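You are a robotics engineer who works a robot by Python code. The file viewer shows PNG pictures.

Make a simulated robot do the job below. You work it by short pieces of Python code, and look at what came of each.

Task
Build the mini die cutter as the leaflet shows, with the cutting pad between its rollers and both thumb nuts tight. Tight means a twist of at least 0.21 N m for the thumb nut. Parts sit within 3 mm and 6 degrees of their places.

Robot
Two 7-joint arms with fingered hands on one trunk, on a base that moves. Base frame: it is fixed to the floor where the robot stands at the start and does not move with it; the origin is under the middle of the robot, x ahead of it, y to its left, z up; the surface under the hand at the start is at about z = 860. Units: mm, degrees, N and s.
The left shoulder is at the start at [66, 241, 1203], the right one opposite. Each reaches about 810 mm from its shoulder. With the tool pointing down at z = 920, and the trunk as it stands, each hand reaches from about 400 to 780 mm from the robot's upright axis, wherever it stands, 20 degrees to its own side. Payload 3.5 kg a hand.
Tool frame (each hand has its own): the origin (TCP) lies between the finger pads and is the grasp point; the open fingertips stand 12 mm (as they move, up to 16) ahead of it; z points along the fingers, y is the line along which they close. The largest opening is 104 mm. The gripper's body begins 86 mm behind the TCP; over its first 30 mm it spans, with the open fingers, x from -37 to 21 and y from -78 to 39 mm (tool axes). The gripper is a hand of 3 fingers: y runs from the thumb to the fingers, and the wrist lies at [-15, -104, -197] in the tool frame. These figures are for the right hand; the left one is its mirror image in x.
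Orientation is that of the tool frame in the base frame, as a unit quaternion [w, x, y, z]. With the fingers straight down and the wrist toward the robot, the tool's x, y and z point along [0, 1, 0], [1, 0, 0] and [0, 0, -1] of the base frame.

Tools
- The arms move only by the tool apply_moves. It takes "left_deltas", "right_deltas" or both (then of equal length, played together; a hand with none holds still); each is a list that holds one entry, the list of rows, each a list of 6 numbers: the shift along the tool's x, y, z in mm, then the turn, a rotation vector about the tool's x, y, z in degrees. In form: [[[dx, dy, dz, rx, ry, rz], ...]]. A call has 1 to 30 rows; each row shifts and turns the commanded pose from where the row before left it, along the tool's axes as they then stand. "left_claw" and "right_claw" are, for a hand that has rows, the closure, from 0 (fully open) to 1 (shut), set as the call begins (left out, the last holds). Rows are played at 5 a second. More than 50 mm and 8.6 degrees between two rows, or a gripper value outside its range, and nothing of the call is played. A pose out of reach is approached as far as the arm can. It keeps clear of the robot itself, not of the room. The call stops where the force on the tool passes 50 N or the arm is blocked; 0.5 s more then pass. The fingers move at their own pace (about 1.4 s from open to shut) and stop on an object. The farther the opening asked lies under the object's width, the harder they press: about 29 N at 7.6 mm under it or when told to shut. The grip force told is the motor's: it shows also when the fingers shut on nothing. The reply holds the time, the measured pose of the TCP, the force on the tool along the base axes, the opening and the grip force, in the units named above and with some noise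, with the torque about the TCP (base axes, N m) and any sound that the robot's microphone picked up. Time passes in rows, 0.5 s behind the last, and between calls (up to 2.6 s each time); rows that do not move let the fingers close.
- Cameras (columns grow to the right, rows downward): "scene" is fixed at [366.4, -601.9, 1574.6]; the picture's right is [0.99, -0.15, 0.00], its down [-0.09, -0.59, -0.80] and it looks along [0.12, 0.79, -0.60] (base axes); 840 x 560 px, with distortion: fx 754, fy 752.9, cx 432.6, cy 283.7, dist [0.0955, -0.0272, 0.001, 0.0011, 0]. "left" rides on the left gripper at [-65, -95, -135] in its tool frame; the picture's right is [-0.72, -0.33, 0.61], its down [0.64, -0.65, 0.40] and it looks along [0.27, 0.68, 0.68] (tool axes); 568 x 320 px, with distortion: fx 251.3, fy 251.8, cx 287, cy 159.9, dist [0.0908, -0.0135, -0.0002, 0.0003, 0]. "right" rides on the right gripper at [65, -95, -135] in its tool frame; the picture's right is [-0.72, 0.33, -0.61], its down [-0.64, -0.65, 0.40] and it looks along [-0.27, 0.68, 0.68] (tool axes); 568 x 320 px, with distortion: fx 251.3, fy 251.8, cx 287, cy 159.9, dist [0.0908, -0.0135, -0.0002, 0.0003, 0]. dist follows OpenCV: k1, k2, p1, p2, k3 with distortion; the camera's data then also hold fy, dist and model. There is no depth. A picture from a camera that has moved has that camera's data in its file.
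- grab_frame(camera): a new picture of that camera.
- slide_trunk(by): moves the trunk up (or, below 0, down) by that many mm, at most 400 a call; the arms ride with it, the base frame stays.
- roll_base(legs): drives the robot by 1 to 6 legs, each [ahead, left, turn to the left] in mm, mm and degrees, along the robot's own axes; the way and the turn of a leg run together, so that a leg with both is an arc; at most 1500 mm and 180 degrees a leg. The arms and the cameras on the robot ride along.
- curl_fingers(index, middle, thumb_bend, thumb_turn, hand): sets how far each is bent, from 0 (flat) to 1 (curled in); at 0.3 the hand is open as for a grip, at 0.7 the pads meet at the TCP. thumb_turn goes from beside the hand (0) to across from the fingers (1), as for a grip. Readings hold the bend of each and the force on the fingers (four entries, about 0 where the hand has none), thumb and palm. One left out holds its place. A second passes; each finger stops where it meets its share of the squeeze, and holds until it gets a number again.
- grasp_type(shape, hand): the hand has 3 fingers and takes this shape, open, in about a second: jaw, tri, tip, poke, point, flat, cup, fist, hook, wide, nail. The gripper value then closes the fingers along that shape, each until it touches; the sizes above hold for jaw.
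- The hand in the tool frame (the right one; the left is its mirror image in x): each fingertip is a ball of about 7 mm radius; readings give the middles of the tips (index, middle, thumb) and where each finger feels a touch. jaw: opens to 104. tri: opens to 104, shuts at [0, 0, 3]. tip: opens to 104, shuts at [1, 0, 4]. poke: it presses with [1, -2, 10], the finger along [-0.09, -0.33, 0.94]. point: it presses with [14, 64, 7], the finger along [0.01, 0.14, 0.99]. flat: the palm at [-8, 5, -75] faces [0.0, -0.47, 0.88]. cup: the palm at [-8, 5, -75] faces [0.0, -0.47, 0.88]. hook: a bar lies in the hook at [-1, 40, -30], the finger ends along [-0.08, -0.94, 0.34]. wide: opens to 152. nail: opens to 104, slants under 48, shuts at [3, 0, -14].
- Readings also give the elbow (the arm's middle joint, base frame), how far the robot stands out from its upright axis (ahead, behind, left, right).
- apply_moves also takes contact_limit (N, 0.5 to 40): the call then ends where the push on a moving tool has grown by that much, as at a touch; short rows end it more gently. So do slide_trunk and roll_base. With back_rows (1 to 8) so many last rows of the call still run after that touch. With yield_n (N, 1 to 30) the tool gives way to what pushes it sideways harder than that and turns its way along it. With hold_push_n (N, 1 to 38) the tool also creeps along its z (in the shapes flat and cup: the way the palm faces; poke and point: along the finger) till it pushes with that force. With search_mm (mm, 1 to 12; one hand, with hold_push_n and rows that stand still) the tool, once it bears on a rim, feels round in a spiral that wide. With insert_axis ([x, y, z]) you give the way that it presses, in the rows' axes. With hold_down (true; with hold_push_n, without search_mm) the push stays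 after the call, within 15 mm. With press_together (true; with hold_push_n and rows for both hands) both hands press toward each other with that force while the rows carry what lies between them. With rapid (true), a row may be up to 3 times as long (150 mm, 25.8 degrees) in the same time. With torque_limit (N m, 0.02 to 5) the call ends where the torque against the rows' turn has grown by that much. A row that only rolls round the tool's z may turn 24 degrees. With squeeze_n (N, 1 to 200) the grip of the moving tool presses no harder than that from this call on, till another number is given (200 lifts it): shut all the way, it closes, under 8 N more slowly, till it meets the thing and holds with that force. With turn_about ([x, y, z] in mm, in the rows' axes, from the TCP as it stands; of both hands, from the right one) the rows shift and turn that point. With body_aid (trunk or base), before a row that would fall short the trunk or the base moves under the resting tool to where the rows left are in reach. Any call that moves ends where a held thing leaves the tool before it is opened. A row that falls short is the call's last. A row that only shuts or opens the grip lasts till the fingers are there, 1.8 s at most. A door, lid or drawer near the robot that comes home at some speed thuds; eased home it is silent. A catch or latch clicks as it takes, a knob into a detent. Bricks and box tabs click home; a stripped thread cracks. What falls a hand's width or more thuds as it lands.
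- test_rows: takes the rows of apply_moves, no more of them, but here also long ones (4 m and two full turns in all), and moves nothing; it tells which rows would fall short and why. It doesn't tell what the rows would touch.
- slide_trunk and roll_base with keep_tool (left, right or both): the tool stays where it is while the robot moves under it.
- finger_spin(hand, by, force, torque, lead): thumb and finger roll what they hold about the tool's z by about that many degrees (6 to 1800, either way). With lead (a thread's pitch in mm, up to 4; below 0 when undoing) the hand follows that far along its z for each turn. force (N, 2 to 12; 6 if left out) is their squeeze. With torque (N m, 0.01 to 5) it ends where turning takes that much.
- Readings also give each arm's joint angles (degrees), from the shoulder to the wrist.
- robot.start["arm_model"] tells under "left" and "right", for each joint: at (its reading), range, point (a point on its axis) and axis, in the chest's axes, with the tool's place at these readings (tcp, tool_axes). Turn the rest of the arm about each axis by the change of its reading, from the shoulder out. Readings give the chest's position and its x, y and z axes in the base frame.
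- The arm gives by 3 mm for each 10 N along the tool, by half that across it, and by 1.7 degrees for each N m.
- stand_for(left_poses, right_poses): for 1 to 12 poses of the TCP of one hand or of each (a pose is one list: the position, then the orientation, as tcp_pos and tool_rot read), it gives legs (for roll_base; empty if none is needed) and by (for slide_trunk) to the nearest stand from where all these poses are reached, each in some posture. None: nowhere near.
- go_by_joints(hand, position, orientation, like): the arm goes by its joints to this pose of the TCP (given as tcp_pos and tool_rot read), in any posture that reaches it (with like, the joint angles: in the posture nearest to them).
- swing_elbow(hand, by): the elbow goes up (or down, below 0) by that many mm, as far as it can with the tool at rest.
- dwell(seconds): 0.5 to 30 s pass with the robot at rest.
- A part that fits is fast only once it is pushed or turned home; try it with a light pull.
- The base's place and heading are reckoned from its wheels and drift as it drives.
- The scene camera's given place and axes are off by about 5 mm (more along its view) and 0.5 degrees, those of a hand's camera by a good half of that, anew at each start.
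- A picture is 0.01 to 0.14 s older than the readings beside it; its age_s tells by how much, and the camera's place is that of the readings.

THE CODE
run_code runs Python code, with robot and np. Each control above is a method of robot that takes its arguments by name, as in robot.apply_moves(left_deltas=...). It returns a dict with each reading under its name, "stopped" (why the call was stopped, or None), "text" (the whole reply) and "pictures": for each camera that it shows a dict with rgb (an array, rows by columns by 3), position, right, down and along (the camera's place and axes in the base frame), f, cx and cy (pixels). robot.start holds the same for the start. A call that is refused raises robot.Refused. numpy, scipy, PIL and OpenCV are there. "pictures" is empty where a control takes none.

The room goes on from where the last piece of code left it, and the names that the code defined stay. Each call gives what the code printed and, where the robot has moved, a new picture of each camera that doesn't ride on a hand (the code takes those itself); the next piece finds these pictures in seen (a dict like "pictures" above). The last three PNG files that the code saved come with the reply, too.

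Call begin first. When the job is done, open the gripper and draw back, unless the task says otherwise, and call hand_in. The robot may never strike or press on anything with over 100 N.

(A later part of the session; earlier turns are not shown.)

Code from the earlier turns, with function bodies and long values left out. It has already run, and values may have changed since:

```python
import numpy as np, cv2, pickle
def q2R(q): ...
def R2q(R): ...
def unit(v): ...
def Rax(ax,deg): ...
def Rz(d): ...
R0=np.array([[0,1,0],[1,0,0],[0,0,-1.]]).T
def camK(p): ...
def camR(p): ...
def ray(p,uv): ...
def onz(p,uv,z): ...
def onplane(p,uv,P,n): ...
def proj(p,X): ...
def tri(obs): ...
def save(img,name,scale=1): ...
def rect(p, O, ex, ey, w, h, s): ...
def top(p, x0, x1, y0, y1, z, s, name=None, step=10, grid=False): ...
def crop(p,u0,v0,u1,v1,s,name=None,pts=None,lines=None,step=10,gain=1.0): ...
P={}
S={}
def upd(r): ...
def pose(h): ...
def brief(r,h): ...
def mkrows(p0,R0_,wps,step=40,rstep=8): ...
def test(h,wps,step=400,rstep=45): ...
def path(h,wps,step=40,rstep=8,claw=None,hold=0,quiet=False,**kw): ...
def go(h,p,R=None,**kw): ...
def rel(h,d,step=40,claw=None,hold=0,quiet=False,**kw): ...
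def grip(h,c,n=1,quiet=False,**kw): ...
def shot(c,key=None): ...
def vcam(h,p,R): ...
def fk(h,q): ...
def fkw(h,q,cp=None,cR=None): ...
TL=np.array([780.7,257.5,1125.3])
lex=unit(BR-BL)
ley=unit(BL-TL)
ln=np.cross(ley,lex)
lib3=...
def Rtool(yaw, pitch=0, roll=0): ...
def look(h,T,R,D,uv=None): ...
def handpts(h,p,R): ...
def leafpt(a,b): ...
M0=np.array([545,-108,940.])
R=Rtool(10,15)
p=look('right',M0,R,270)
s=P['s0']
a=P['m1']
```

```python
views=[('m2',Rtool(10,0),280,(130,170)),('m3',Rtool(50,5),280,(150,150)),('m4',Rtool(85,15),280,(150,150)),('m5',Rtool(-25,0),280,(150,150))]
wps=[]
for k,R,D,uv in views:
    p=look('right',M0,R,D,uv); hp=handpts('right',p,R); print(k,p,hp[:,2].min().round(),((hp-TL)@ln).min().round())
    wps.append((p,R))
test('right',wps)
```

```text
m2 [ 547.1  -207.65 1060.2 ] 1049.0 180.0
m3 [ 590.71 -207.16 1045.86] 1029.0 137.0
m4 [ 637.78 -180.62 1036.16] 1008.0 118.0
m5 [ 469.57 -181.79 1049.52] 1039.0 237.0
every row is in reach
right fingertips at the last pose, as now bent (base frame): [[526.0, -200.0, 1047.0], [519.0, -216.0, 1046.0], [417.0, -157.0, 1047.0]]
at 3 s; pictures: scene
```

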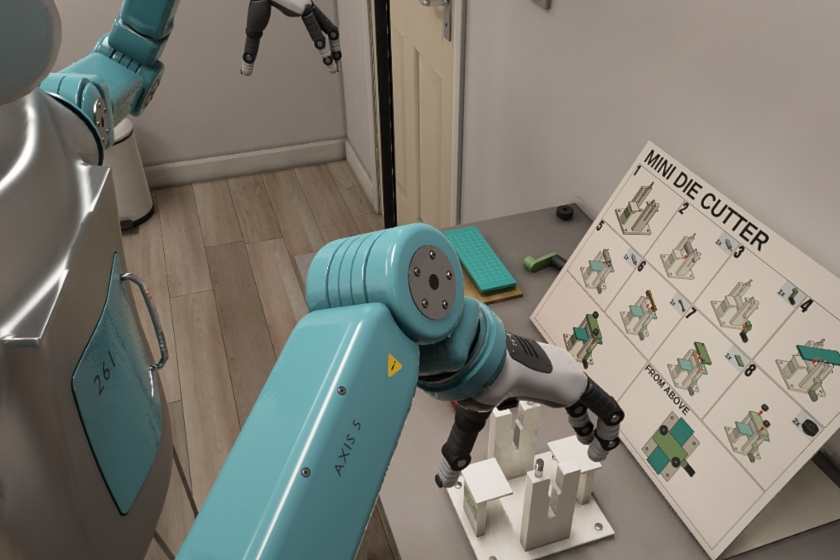

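```python
ims=[]
for (k,_,_,_),(p,R) in zip(views,wps):
    if k=='m5': go('right',(560,-220,1070),Rtool(30,5),quiet=True)
    go('right',p,R,hold=2); a=shot('right',k); ims.append(a['rgb'][:,:330]); print(S['right_joint angles'],S['chest position'])
save(np.vstack([np.hstack(ims[:2]),np.hstack(ims[2:])]),'a.png',2)
```

```text
right t 3.9 stop: None pos [ 546.8 -206.6 1060.5] y [0.985, 0.173, 0.003] z [0.003, -0.003, -1.0] F [0.3, -0.5, -0.6] T [0.0, 0.01, 0.0] open 103.5 gf 0.1
   > right joints allow a turn about the tool's z of: [150.0, -130.0]
[94.6, 50.6, -77.2, 108.7, 64.3, -75.8, 48.9] [44.5, 0.8, 1210.3]
right t 5.6 stop: None pos [ 593.  -207.  1045.8] y [0.639, 0.764, 0.091] z [0.057, 0.071, -0.996] F [0.2, -0.7, -0.1] T [-0.02, -0.01, -0.01] open 103.5 gf 0.1
   > right joints allow a turn about the tool's z of: [170.0, -60.0]
[87.4, 47.7, -70.2, 84.8, 93.7, -60.9, -16.7] [44.2, 0.7, 1210.3]
right t 7.4 stop: None pos [ 637.7 -181.  1035.6] y [0.086, 0.963, 0.256] z [0.019, 0.255, -0.967] F [0.2, 0.5, 0.4] T [-0.02, 0.03, 0.01] open 103.5 gf 0.1
   > right joints allow a turn about the tool's z of: [180.0, 0.0]
[92.9, 17.3, -63.5, 18.8, 116.3, -88.8, -84.0] [46.3, 0.3, 1206.0]
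right t 11.4 stop: None pos [ 469.5 -182.6 1050.2] y [0.908, -0.419, 0.007] z [0.007, -0.003, -1.0] F [0.8, 0.2, -0.1] T [0.04, 0.0, 0.02] open 103.5 gf 0.0
   > right joints allow a turn about the tool's z of: [100.0, -250.0]
[99.9, 42.6, -83.2, 125.6, 59.7, -105.7, 101.1] [46.7, -1.3, 1203.5]
at 11 s; pictures: scene, a.png
```

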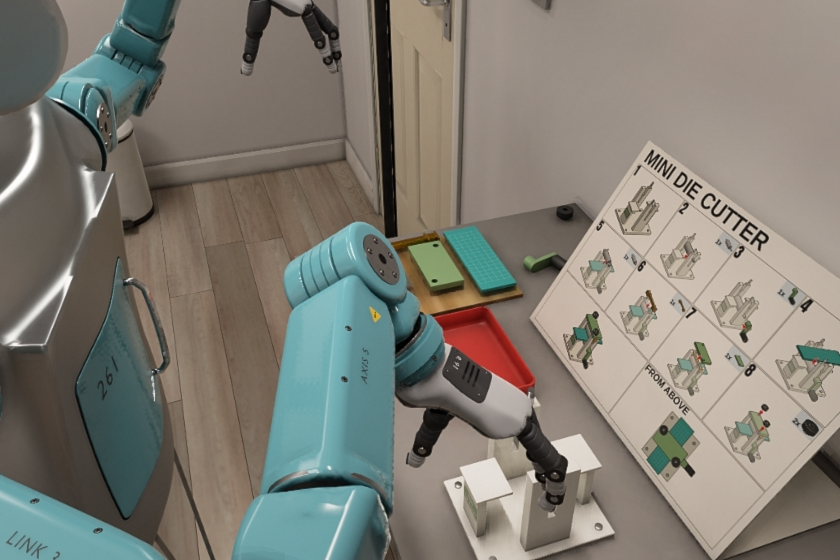

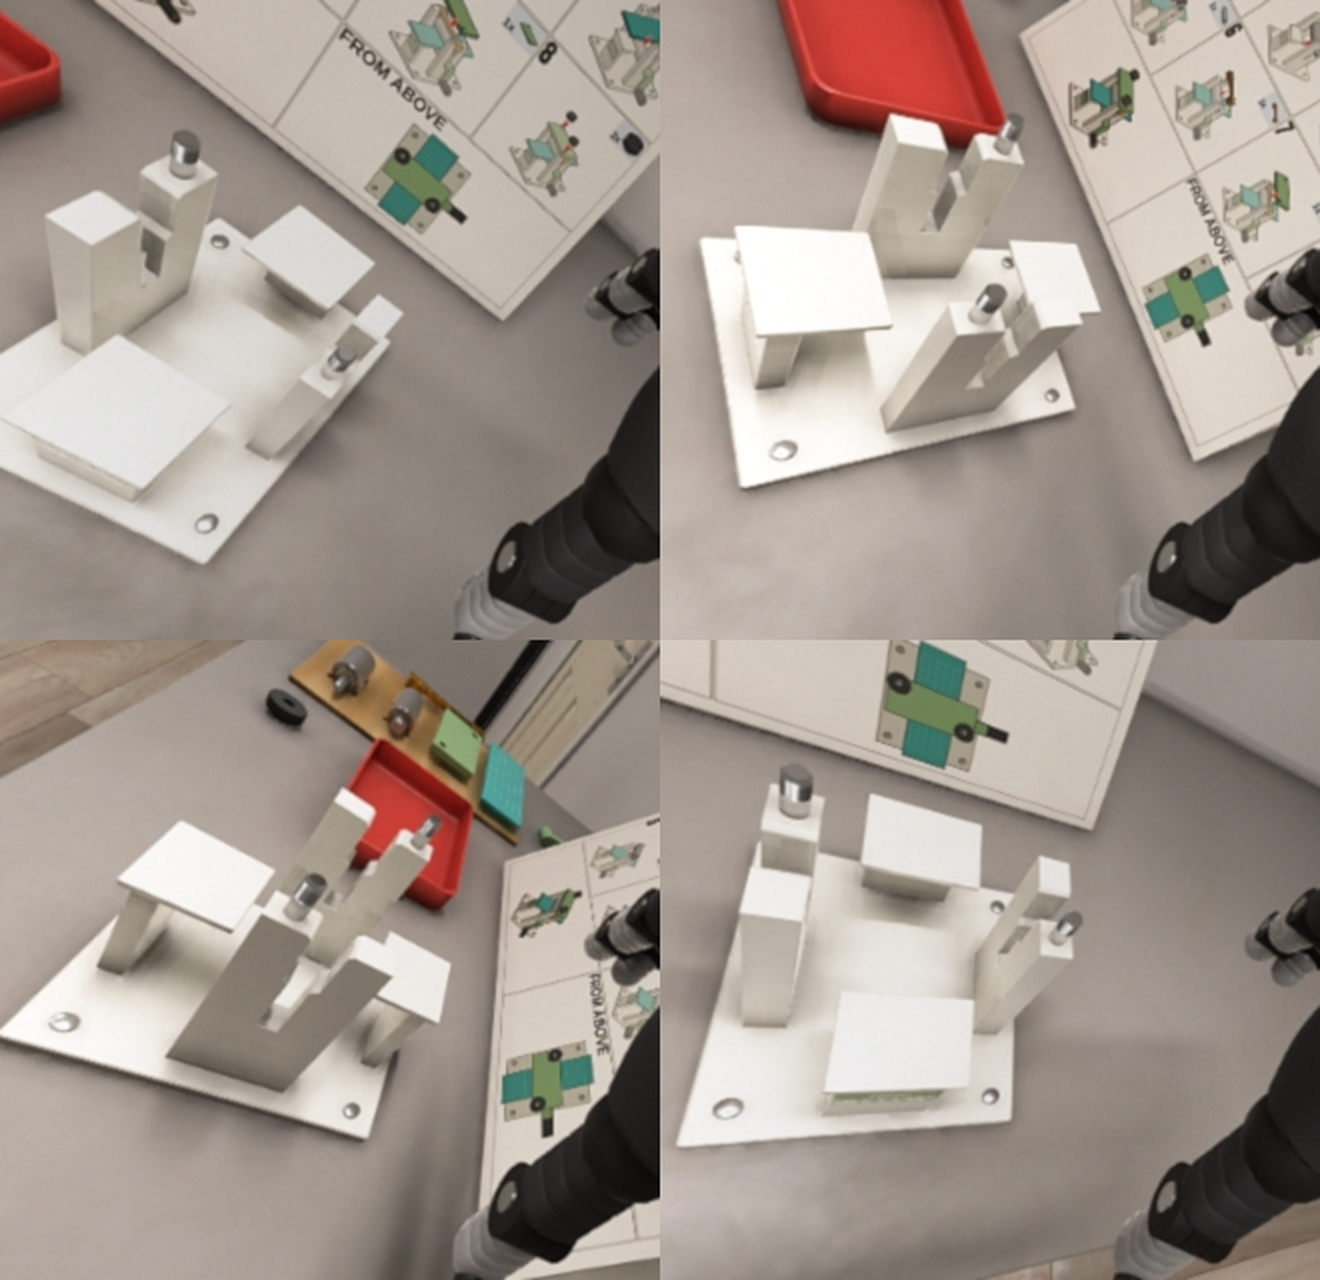

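```python
go('right',(430,-400,1080),Rtool(-10,0)); print(S['right_elbow'],S['right_joint angles'])
R=Rtool(10,0)
p=look('left',(440,320,885),R,260); print(p)
go('left',(430,420,1100),R,quiet=True)
go('left',p,R,hold=2); a=shot('left','p1'); save(a['rgb'],'a.png',2.4)
print(S['left_elbow'],S['left_joint angles'])
```

```text
right t 13.0 stop: None pos [ 430.6 -398.9 1079.1] y [0.984, -0.179, -0.001] z [0.001, 0.006, -1.0] F [0.0, 0.0, 0.3] T [0.0, -0.01, 0.02] open 103.5 gf 0.0
   > right joints allow a turn about the tool's z of: [130.0, -200.0]
[94.1, -539.2, 1212.8] [97.7, 89.6, -74.7, 126.8, 72.3, -77.2, 48.7]
[394.72 407.87 976.45]
left t 15.8 stop: None pos [393.6 406.2 977.1] y [0.985, 0.173, -0.003] z [-0.003, 0.003, -1.0] F [0.7, 0.2, -0.7] T [0.01, 0.03, 0.02] open 103.6 gf 0.1
   > left joints allow a turn about the tool's z of: [210.0, -20.0]
[47.6, 526.3, 1107.5] [-17.3, 68.3, 28.7, 134.3, 52.6, -77.7, 42.1]
at 16 s; pictures: scene, a.png
```

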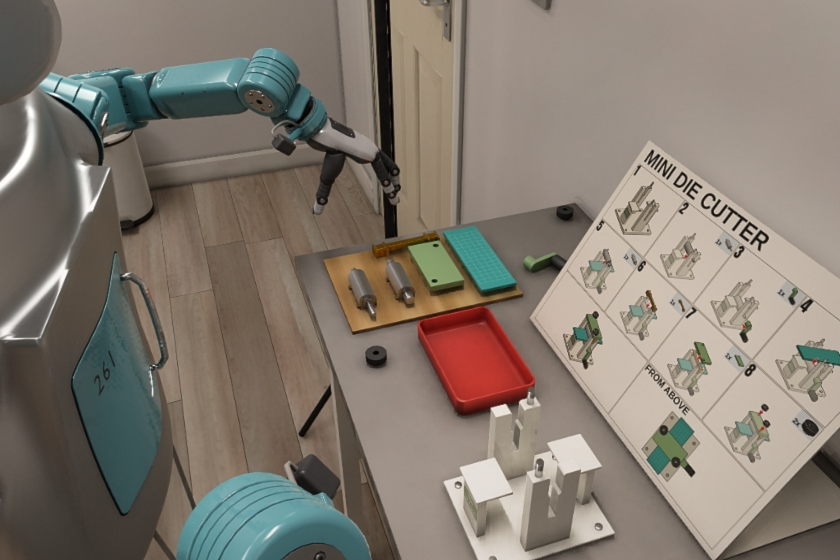

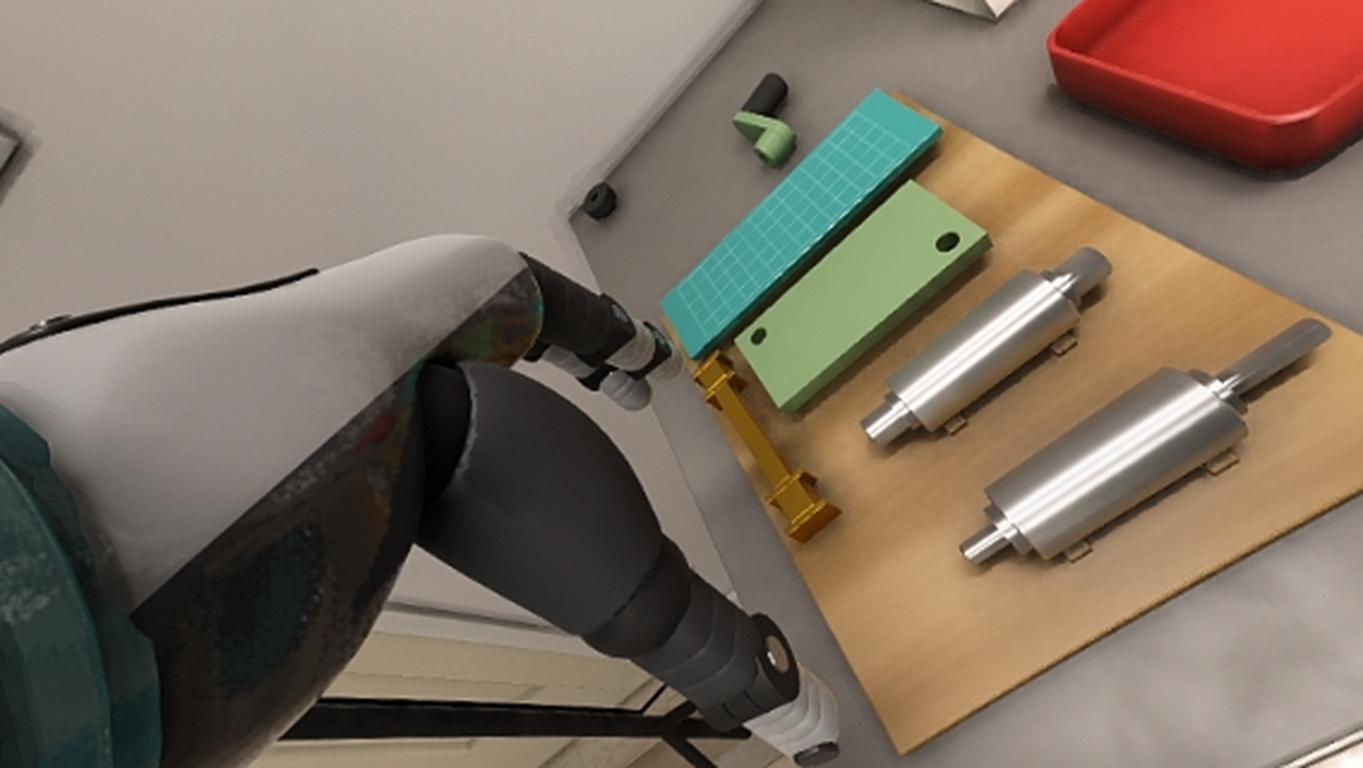

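```python
views=[('p2',(410,290,885),Rtool(10,0),200,(400,150)),('p3',(430,300,885),Rtool(45,0),215,(400,150)),('p4',(490,430,880),Rtool(10,0),200,(400,150)),('p5',(490,430,880),Rtool(-40,10),210,(400,150)),('p6',(560,370,880),Rtool(-30,10),260,(400,150)),('p7',(690,355,872),Rtool(-35,20),210,(400,150))]
wps=[]
for k,T,R,D,uv in views:
    p=look('left',T,R,D,uv); hp=handpts('left',p,R); print(k,p,hp[:,2].min().round(),hp[:,1].min().round())
    wps.append((p,R))
test('left',wps)
```

```text
p2 [388.5  365.87 920.91] 910.0 285.0
p3 [362.69 345.07 933.73] 923.0 232.0
p4 [468.5  505.87 915.91] 905.0 425.0
p5 [525.03 503.9  921.49] 899.0 437.0
p6 [554.96 468.17 959.1 ] 936.0 410.0
p7 [712.81 435.63 909.28] 876.0 374.0
left hand would fall short: row 2, 7 (row 2: joint 4 at its end (1 is at the shoulder); short by 12.0 mm and 10.0 degrees; the last pose is in reach with the trunk moved by -100.0 mm; with body_aid the robot looks for a place from which the rows are in reach)
left fingertips at the last pose, as now bent (base frame): [[756.0, 400.0, 927.0], [767.0, 413.0, 927.0], [670.0, 468.0, 887.0]]
at 16 s; pictures: scene
```

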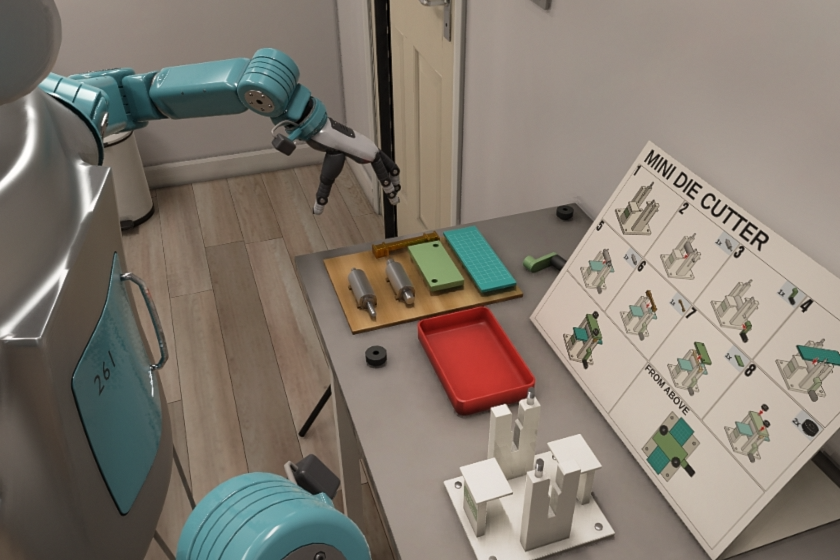

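```python
views=[('p2',(410,290,885),Rtool(10,0),218,(400,150)),('p3',(450,300,885),Rtool(30,0),220,(400,150)),('p4',(490,430,880),Rtool(10,0),220,(400,150)),('p5',(490,430,880),Rtool(-40,10),230,(400,150)),('p6',(560,370,880),Rtool(-30,10),260,(400,150)),('p7',(690,355,872),Rtool(-35,25),250,(400,150))]
wps=[]
for k,T,R,D,uv in views:
    p=look('left',T,R,D,uv); hp=handpts('left',p,R); print(k,p,hp[:,2].min().round(),hp[:,1].min().round())
    wps.append((p,R))
r=test('left',wps)
if 'every row' in r['text']:
    for (k,*_),(p,R) in zip(views,wps):
        go('left',p,R,hold=2,claw=0.9,quiet=True); a=shot('left',k); print(k,a['tcp']-p)
    for nm,ks in [('a.png',['p2','p3']),('b.png',['p4','p5']),('c.png',['p6','p7'])]:
        save(np.hstack([P[k]['rgb'][:,280:] for k in ks]),nm,2.6)
```

```text
p2 [379.16 365.46 936.29] 925.0 285.0
p3 [394.25 359.96 938.  ] 927.0 256.0
p4 [458.12 505.41 933.  ] 922.0 425.0
p5 [515.85 513.36 936.54] 914.0 447.0
p6 [554.96 468.17 959.1 ] 936.0 410.0
p7 [684.65 458.63 929.  ] 890.0 398.0
left hand would fall short: row 7 (row 7: the arm is stretched; short by 23.0 mm and 3.0 degrees; the last pose is in reach with the trunk moved by -50.0 mm; with body_aid the robot looks for a place from which the rows are in reach)
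left fingertips at the last pose, as now bent (base frame): [[727.0, 424.0, 951.0], [737.0, 437.0, 951.0], [643.0, 490.0, 902.0]]
at 16 s; pictures: scene
```

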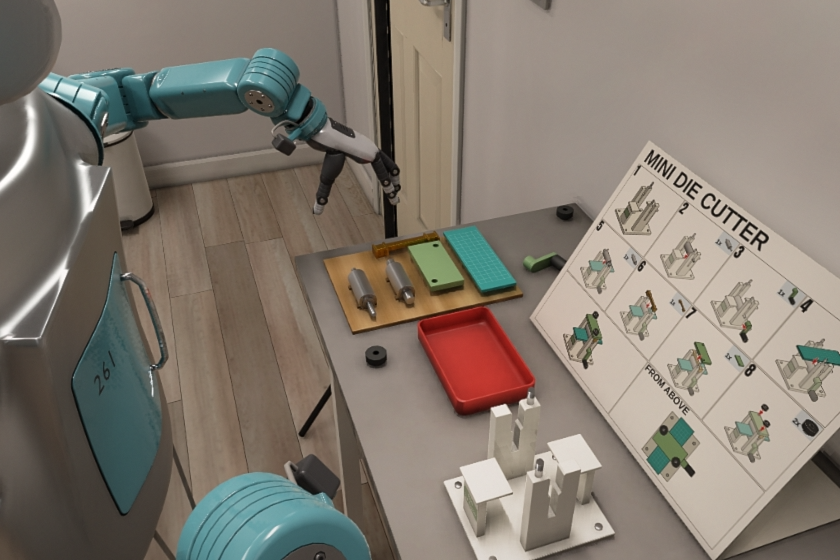

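```python
for (k,*_),(p,R) in list(zip(views,wps))[:5]:
    go('left',p,R,hold=2,claw=0.9,quiet=True); a=shot('left',k); print(k,a['tcp']-p,S['left_joint angles'])
for nm,ks in [('a.png',['p2','p3']),('b.png',['p4','p5']),('c.png',['p6'])]:
    save(np.hstack([P[k]['rgb'][:,280:] for k in ks]),nm,2.6)
```

```text
p2 [ 0.74  0.34 -1.49] [-18.6, 68.7, 17.5, 140.5, 40.8, -74.7, 52.9]
p3 [-0.15  0.44  0.3 ] [11.5, 66.1, -10.7, 139.5, 33.6, -95.5, 73.9]
p4 [-0.02  1.19  2.4 ] [-11.7, 78.4, 14.9, 106.0, 62.1, -55.1, 27.8]
p5 [ 1.45 -0.46 -1.44] [37.8, 62.0, -12.0, 64.0, 99.1, -72.3, -61.4]
p6 [ 0.94  0.73 -0.8 ] [39.9, 60.9, -15.6, 75.9, 88.7, -63.4, -39.0]
at 23 s; pictures: scene, a.png, b.png, c.png
```

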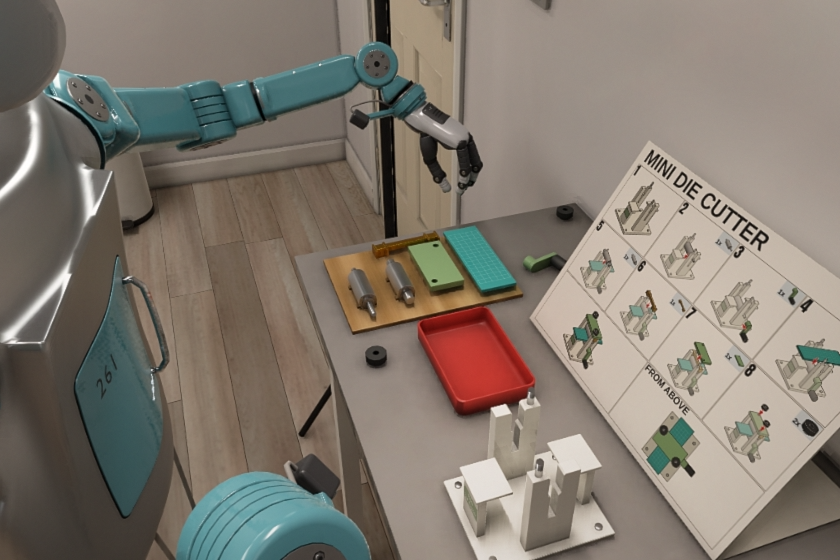

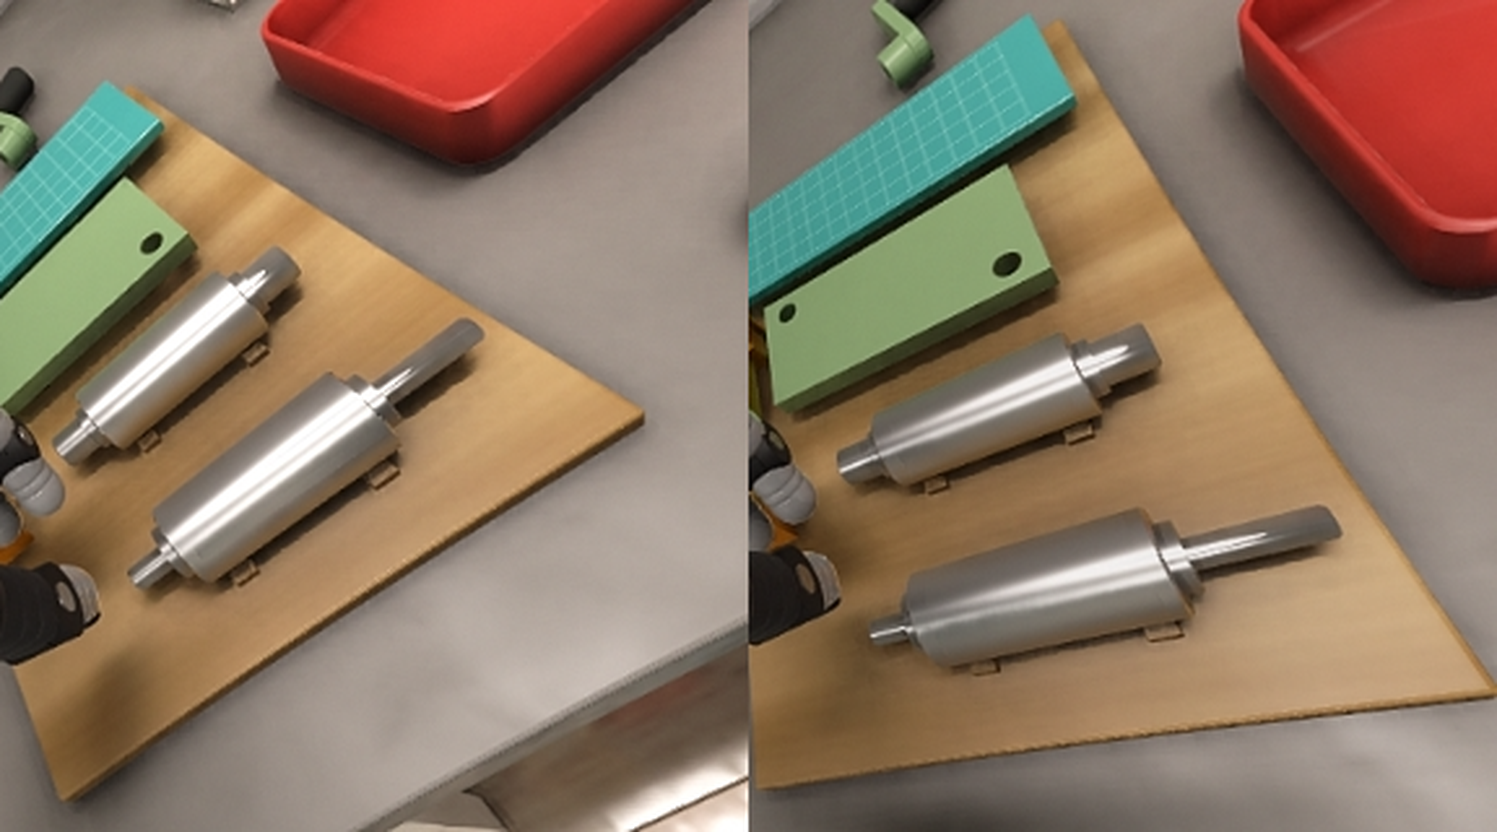

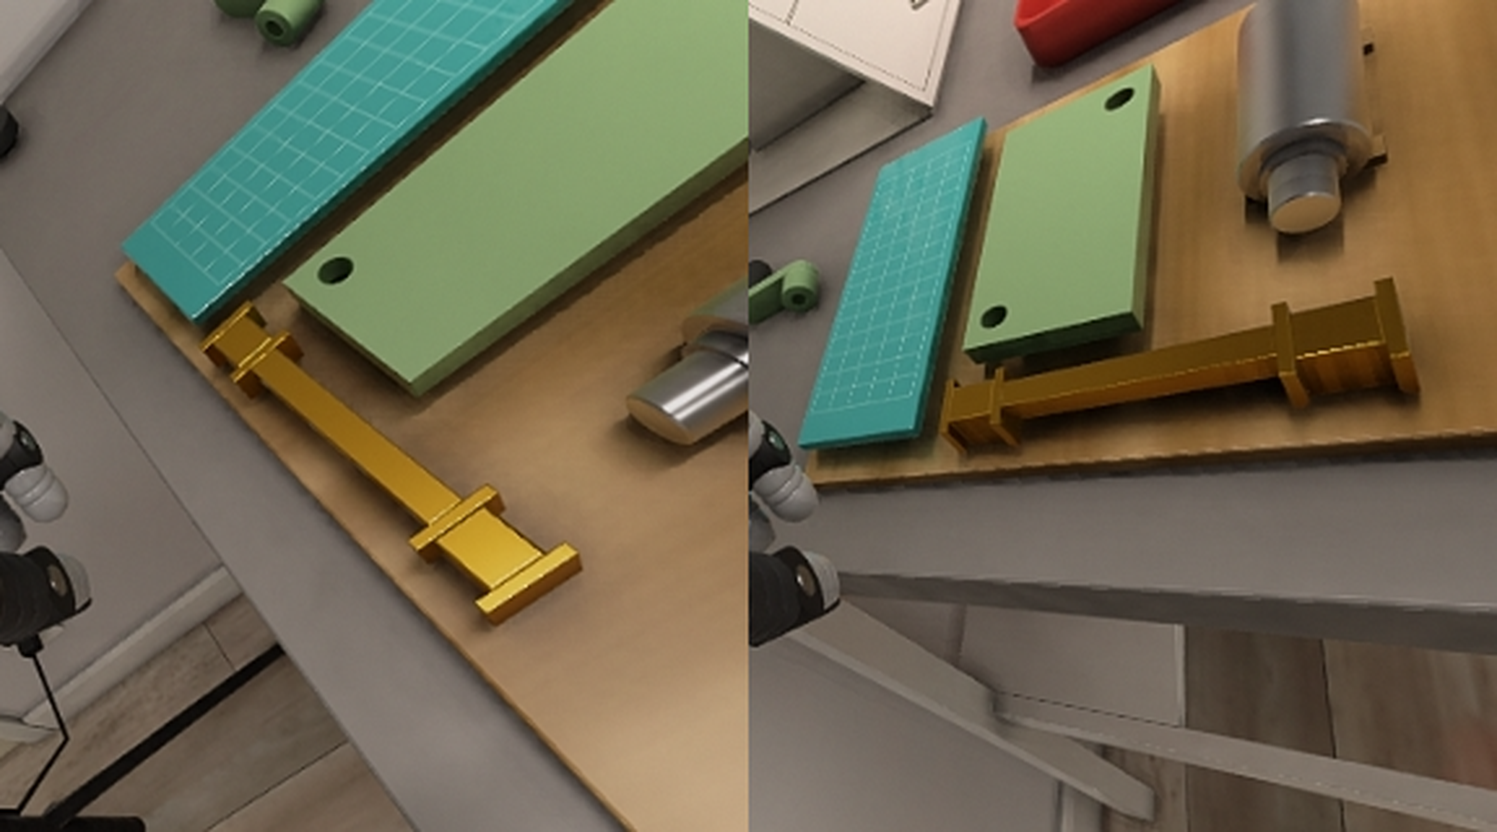

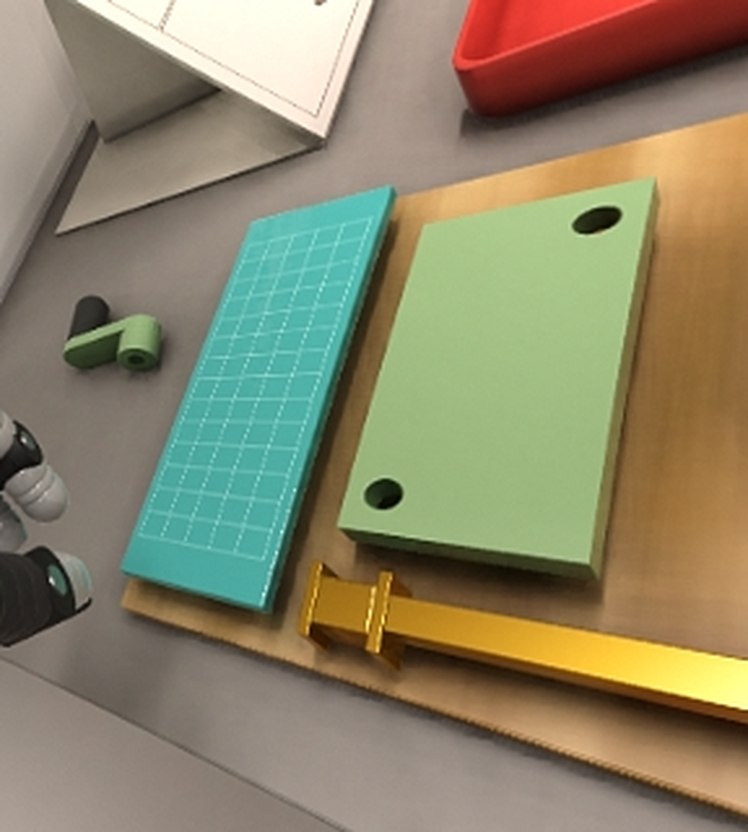

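```python
R=Rtool(-10,35)
views=[('L1',(190,75)),('L2',(300,75)),('L3',(110,165)),('L4',(260,165)),('L5',(110,240))]
wps=[]
def tips(h,p,R):
    return np.array(p)+np.array([[0,0,15],[25,0,10],[-25,0,10],[0,45,-20],[0,-35,-20]],float)@R.T
for k,ab in views:
    p=look('left',leafpt(*ab),R,225,(400,150)); hp=tips('left',p,R); print(k,p,hp[:,2].min().round(),((hp-TL)@ln).min().round())
    wps.append((p,R))
test('left',[((560,300,1100),Rtool(-10,20)),((620,150,1120),R)]+wps)
```

```text
L1 [ 748.89  151.59 1096.  ] 1084.0 15.0
L2 [ 771.71   43.99 1096.66] 1084.0 15.0
L3 [ 689.14  220.68 1017.08] 1005.0 15.0
L4 [ 720.26   73.95 1017.97] 1006.0 15.0
L5 [653.18 213.04 951.7 ] 939.0 15.0
every row is in reach
left fingertips at the last pose, as now bent (base frame): [[663.0, 204.0, 956.0], [666.0, 221.0, 956.0], [644.0, 213.0, 942.0]]
at 23 s; pictures: scene
```

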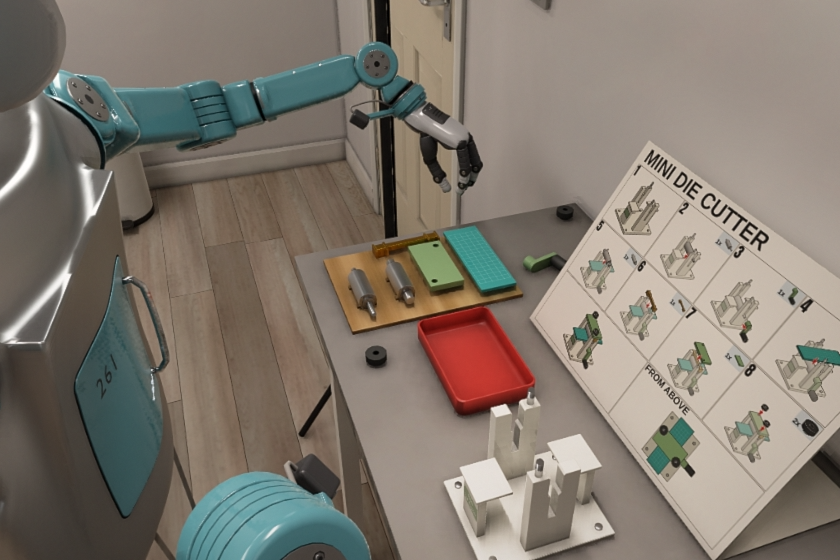

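```python
R=Rtool(5,38)
wps=[]
for k,ab in views:
    p=look('left',leafpt(*ab),R,228,(400,150)); hp=tips('left',p,R); print(k,p,hp[:,2].min().round(),((hp-TL)@ln).min().round())
    wps.append((p,R))
pre=[((540,440,1060),Rtool(-20,15)),((560,300,1100),Rtool(0,25)),((640,150,1130),R)]
r=test('left',pre+wps)
if 'every row' in r['text'] and ((hp-TL)@ln).min()>25:
    path('left',pre)
    ims={}
    for (k,ab),(p,R) in zip(views,wps):
        go('left',p,R,hold=1,quiet=True); a=shot('left',k)
        ims[k]=rect(a,leafpt(ab[0]-110,ab[1]-50),lex,ley,220,100,6)
    save(np.vstack([ims['L1'],ims['L2']]),'a.png');save(np.vstack([ims['L3'],ims['L4']]),'b.png');save(ims['L5'],'c.png')
```

```text
L1 [ 722.86  139.28 1094.41] 1083.0 41.0
L2 [ 745.68   31.68 1095.06] 1083.0 41.0
L3 [ 663.11  208.37 1015.48] 1004.0 41.0
L4 [ 694.23   61.64 1016.38] 1005.0 41.0
L5 [627.16 200.73 950.11] 938.0 41.0
every row is in reach
left fingertips at the last pose, as now bent (base frame): [[639.0, 195.0, 955.0], [637.0, 212.0, 955.0], [618.0, 199.0, 940.0]]
left t 25.5 stop: None pos [ 641.4  149.8 1131.6] y [0.789, 0.07, 0.61] z [0.608, 0.052, -0.792] F [-1.4, -0.2, 0.4] T [-0.01, 0.04, -0.03] open 10.6 gf 0.0
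   > left joints allow a turn about the tool's z of: [220.0, -100.0]
at 33 s; pictures: scene, a.png, b.png, c.png
```

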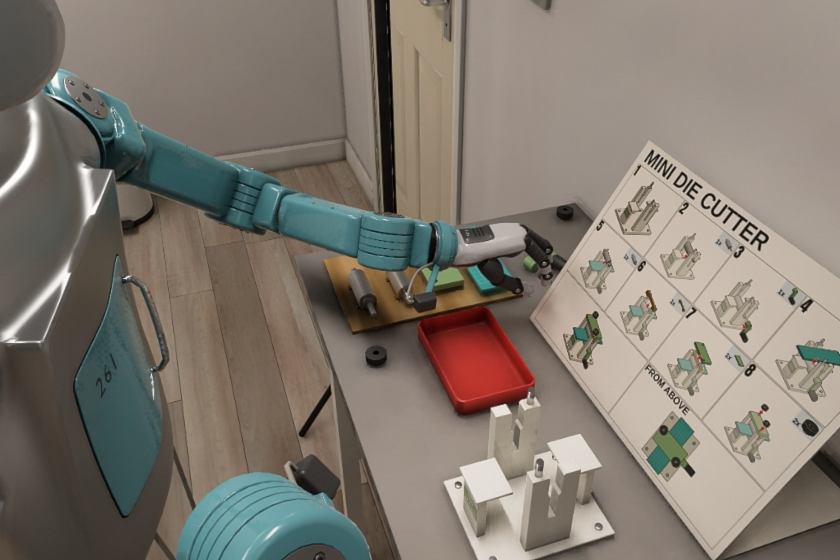

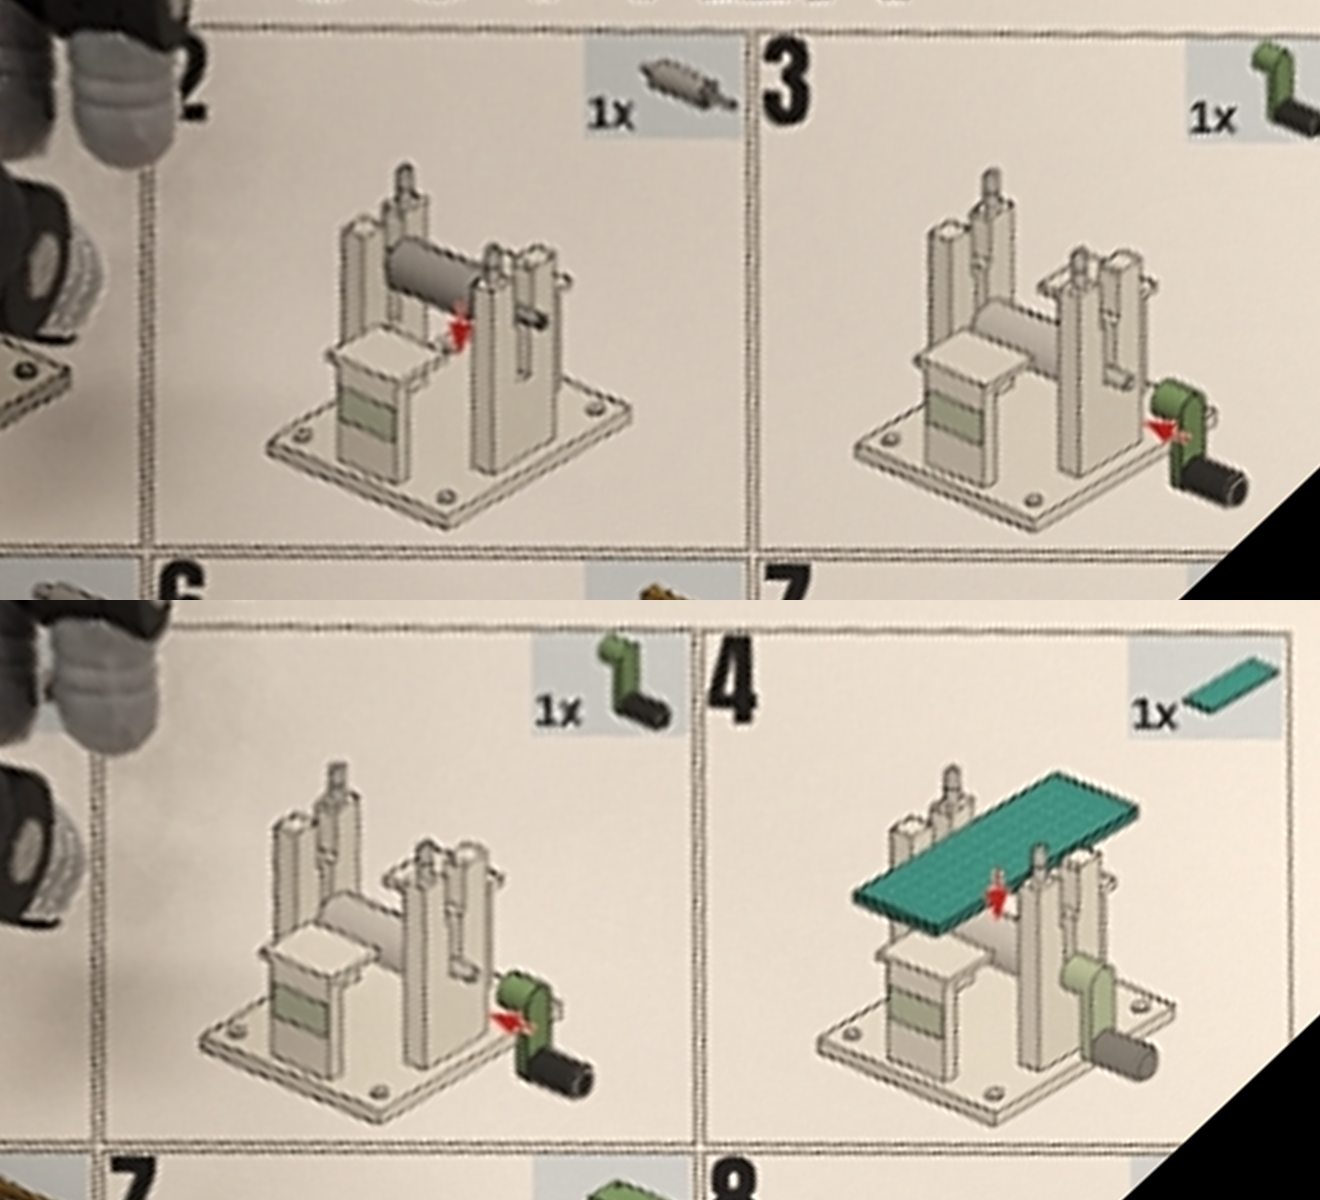

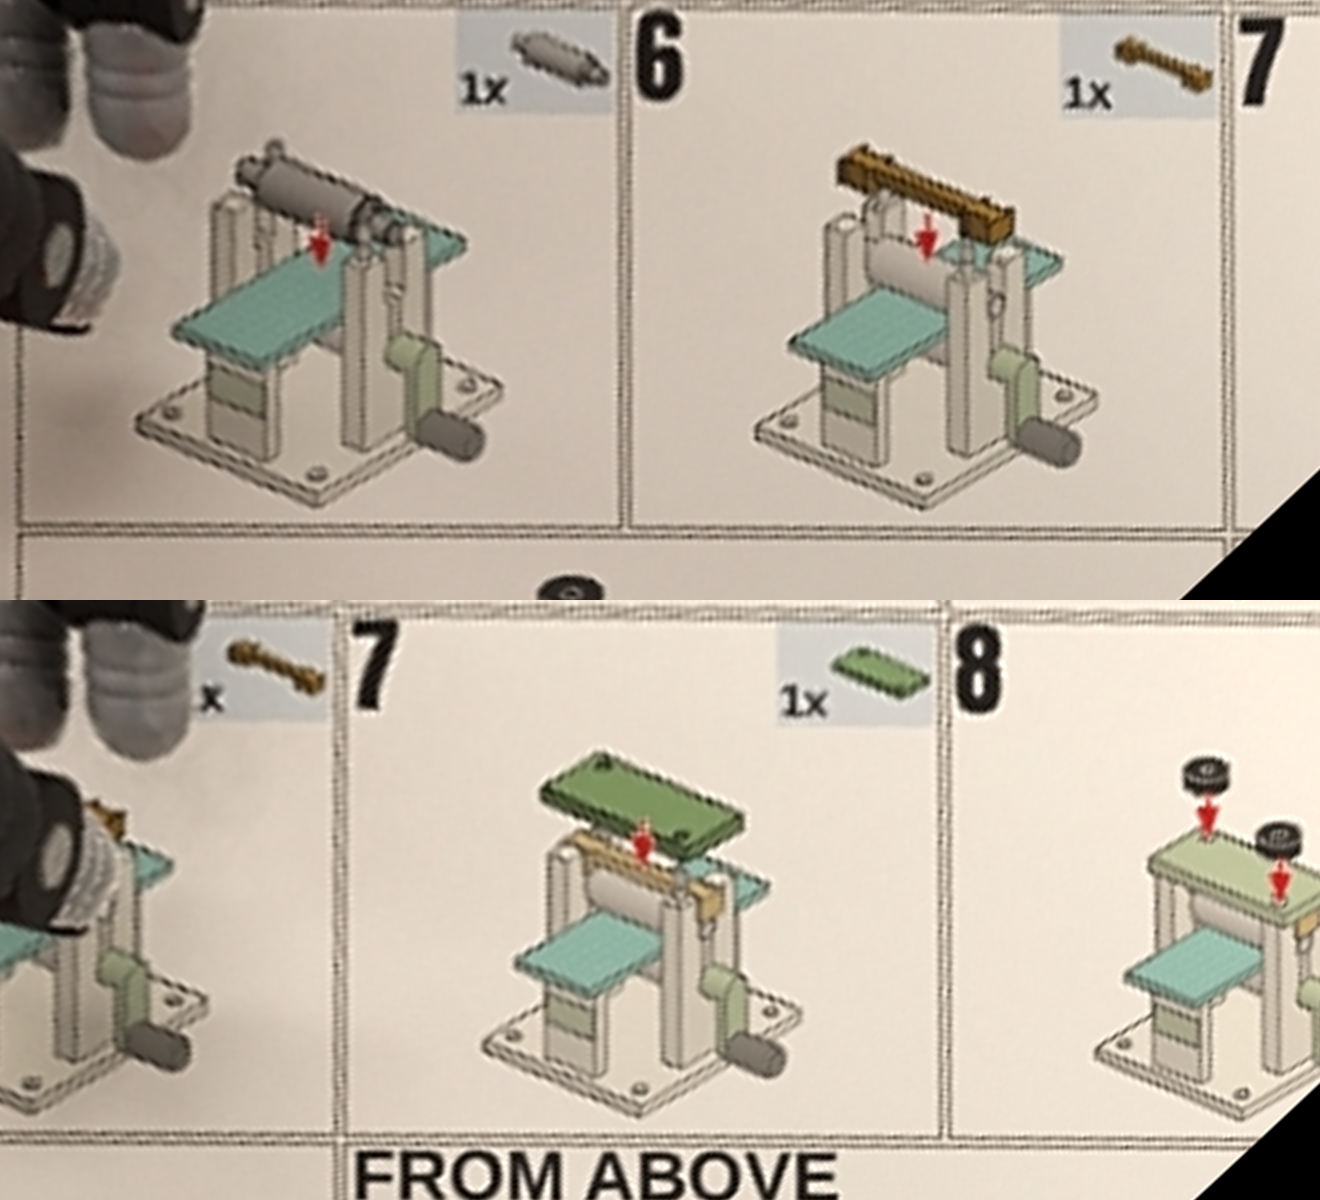

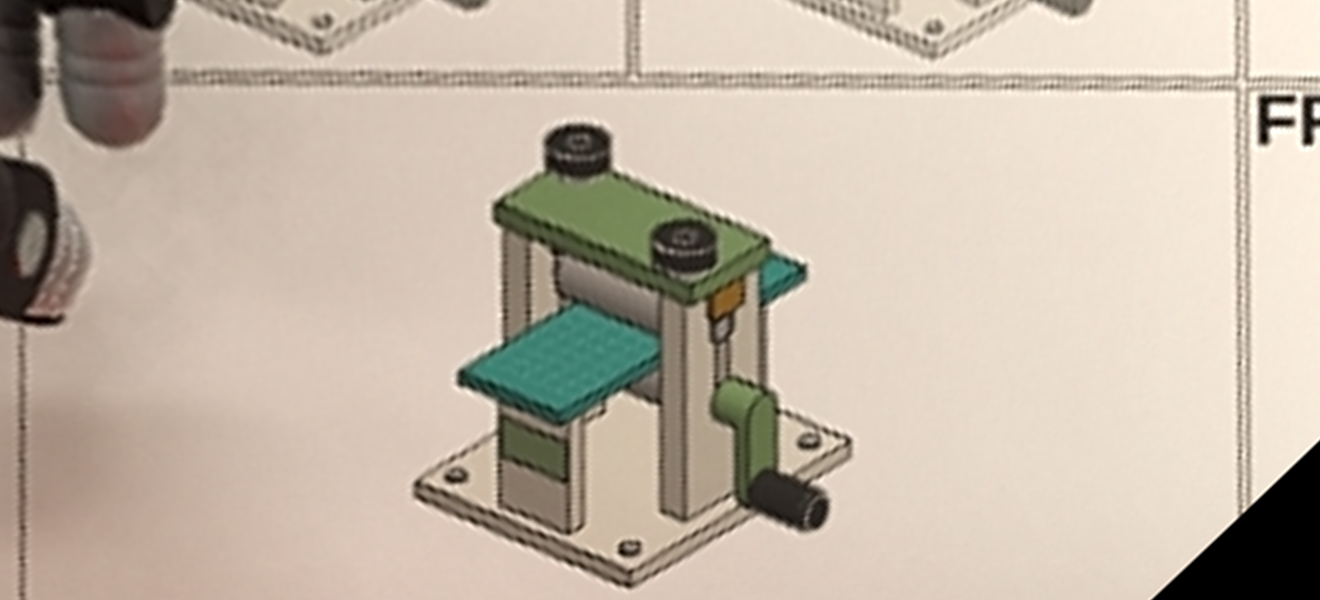

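```python
go('left',(560,180,1060),Rtool(0,15))
views=[('n1',Rtool(10,0),280,(420,150)),('n2',Rtool(-25,0),275,(420,150)),('n3',Rtool(-55,10),285,(400,150)),('n4',Rtool(35,10),290,(440,140)),('n5',Rtool(0,-12),280,(430,170))]
wps=[]
for k,R,D,uv in views:
    p=look('left',M0,R,D,uv); hp=tips('left',p,R); print(k,p,hp[:,2].min().round(),((hp-TL)@ln).min().round())
    wps.append((p,R))
r=test('left',wps)
```

```text
left t 34.5 stop: None pos [ 559.2  181.6 1059.1] y [0.965, -0.003, 0.263] z [0.263, 0.002, -0.965] F [-0.7, -0.9, -0.5] T [0.01, 0.01, 0.01] open 10.6 gf 0.1
   > left joints allow a turn about the tool's z of: [210.0, -30.0]
n1 [ 489.91  -19.56 1048.87] 1034.0 231.0
n2 [ 552.53   -5.48 1044.51] 1030.0 180.0
n3 [ 573.89   -2.51 1037.9 ] 1023.0 154.0
n4 [ 430.04  -46.86 1048.23] 1033.0 296.0
n5 [ 548.58  -17.48 1060.22] 1046.0 179.0
every row is in reach
left fingertips at the last pose, as now bent (base frame): [[561.0, -25.0, 1054.0], [560.0, -8.0, 1054.0], [536.0, -19.0, 1060.0]]
at 34 s; pictures: scene
```

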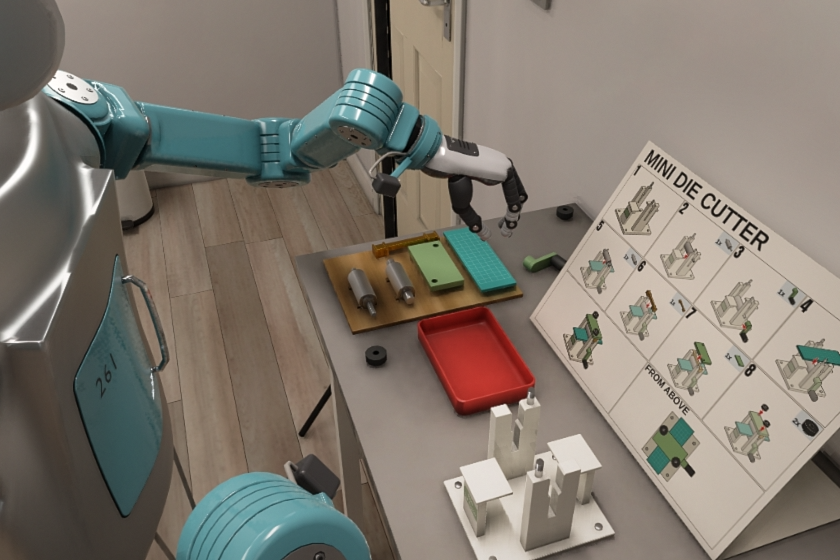

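```python
for (k,*_),(p,R) in zip(views,wps):
    go('left',p,R,hold=3,quiet=True); a=shot('left',k); print(k,a['tcp']-p,S['left_joint angles'],S['robot x, y, heading'])
for nm,ks in [('a.png',['n1','n2']),('b.png',['n3','n4']),('c.png',['n5'])]:
    save(np.hstack([P[k]['rgb'][:,280:] for k in ks]),nm,2.6)
pickle.dump(P,open('P.pkl','wb'))
```

```text
n1 [ 2.59 -1.94  0.63] [82.9, 3.6, -67.0, 99.8, 37.8, -115.2, 83.4] [0.4, -2.1, -0.1]
n2 [-1.43  0.78 -0.21] [86.7, 16.2, -69.1, 92.8, 53.6, -82.5, 45.6] [0.4, -2.1, -0.1]
n3 [-0.29 -0.59 -1.  ] [80.6, 22.6, -63.8, 87.5, 70.0, -61.2, 4.1] [0.4, -2.1, -0.1]
n4 [-1.04  1.16  1.07] [111.2, -10.1, -96.9, 96.6, 70.9, -115.2, 135.4] [0.4, -2.1, -0.1]
n5 [ 4.12 -0.12 -0.02] [107.4, 6.7, -90.9, 75.6, 76.1, -83.5, 70.0] [0.4, -2.1, -0.1]
at 45 s; pictures: scene, a.png, b.png, c.png
```

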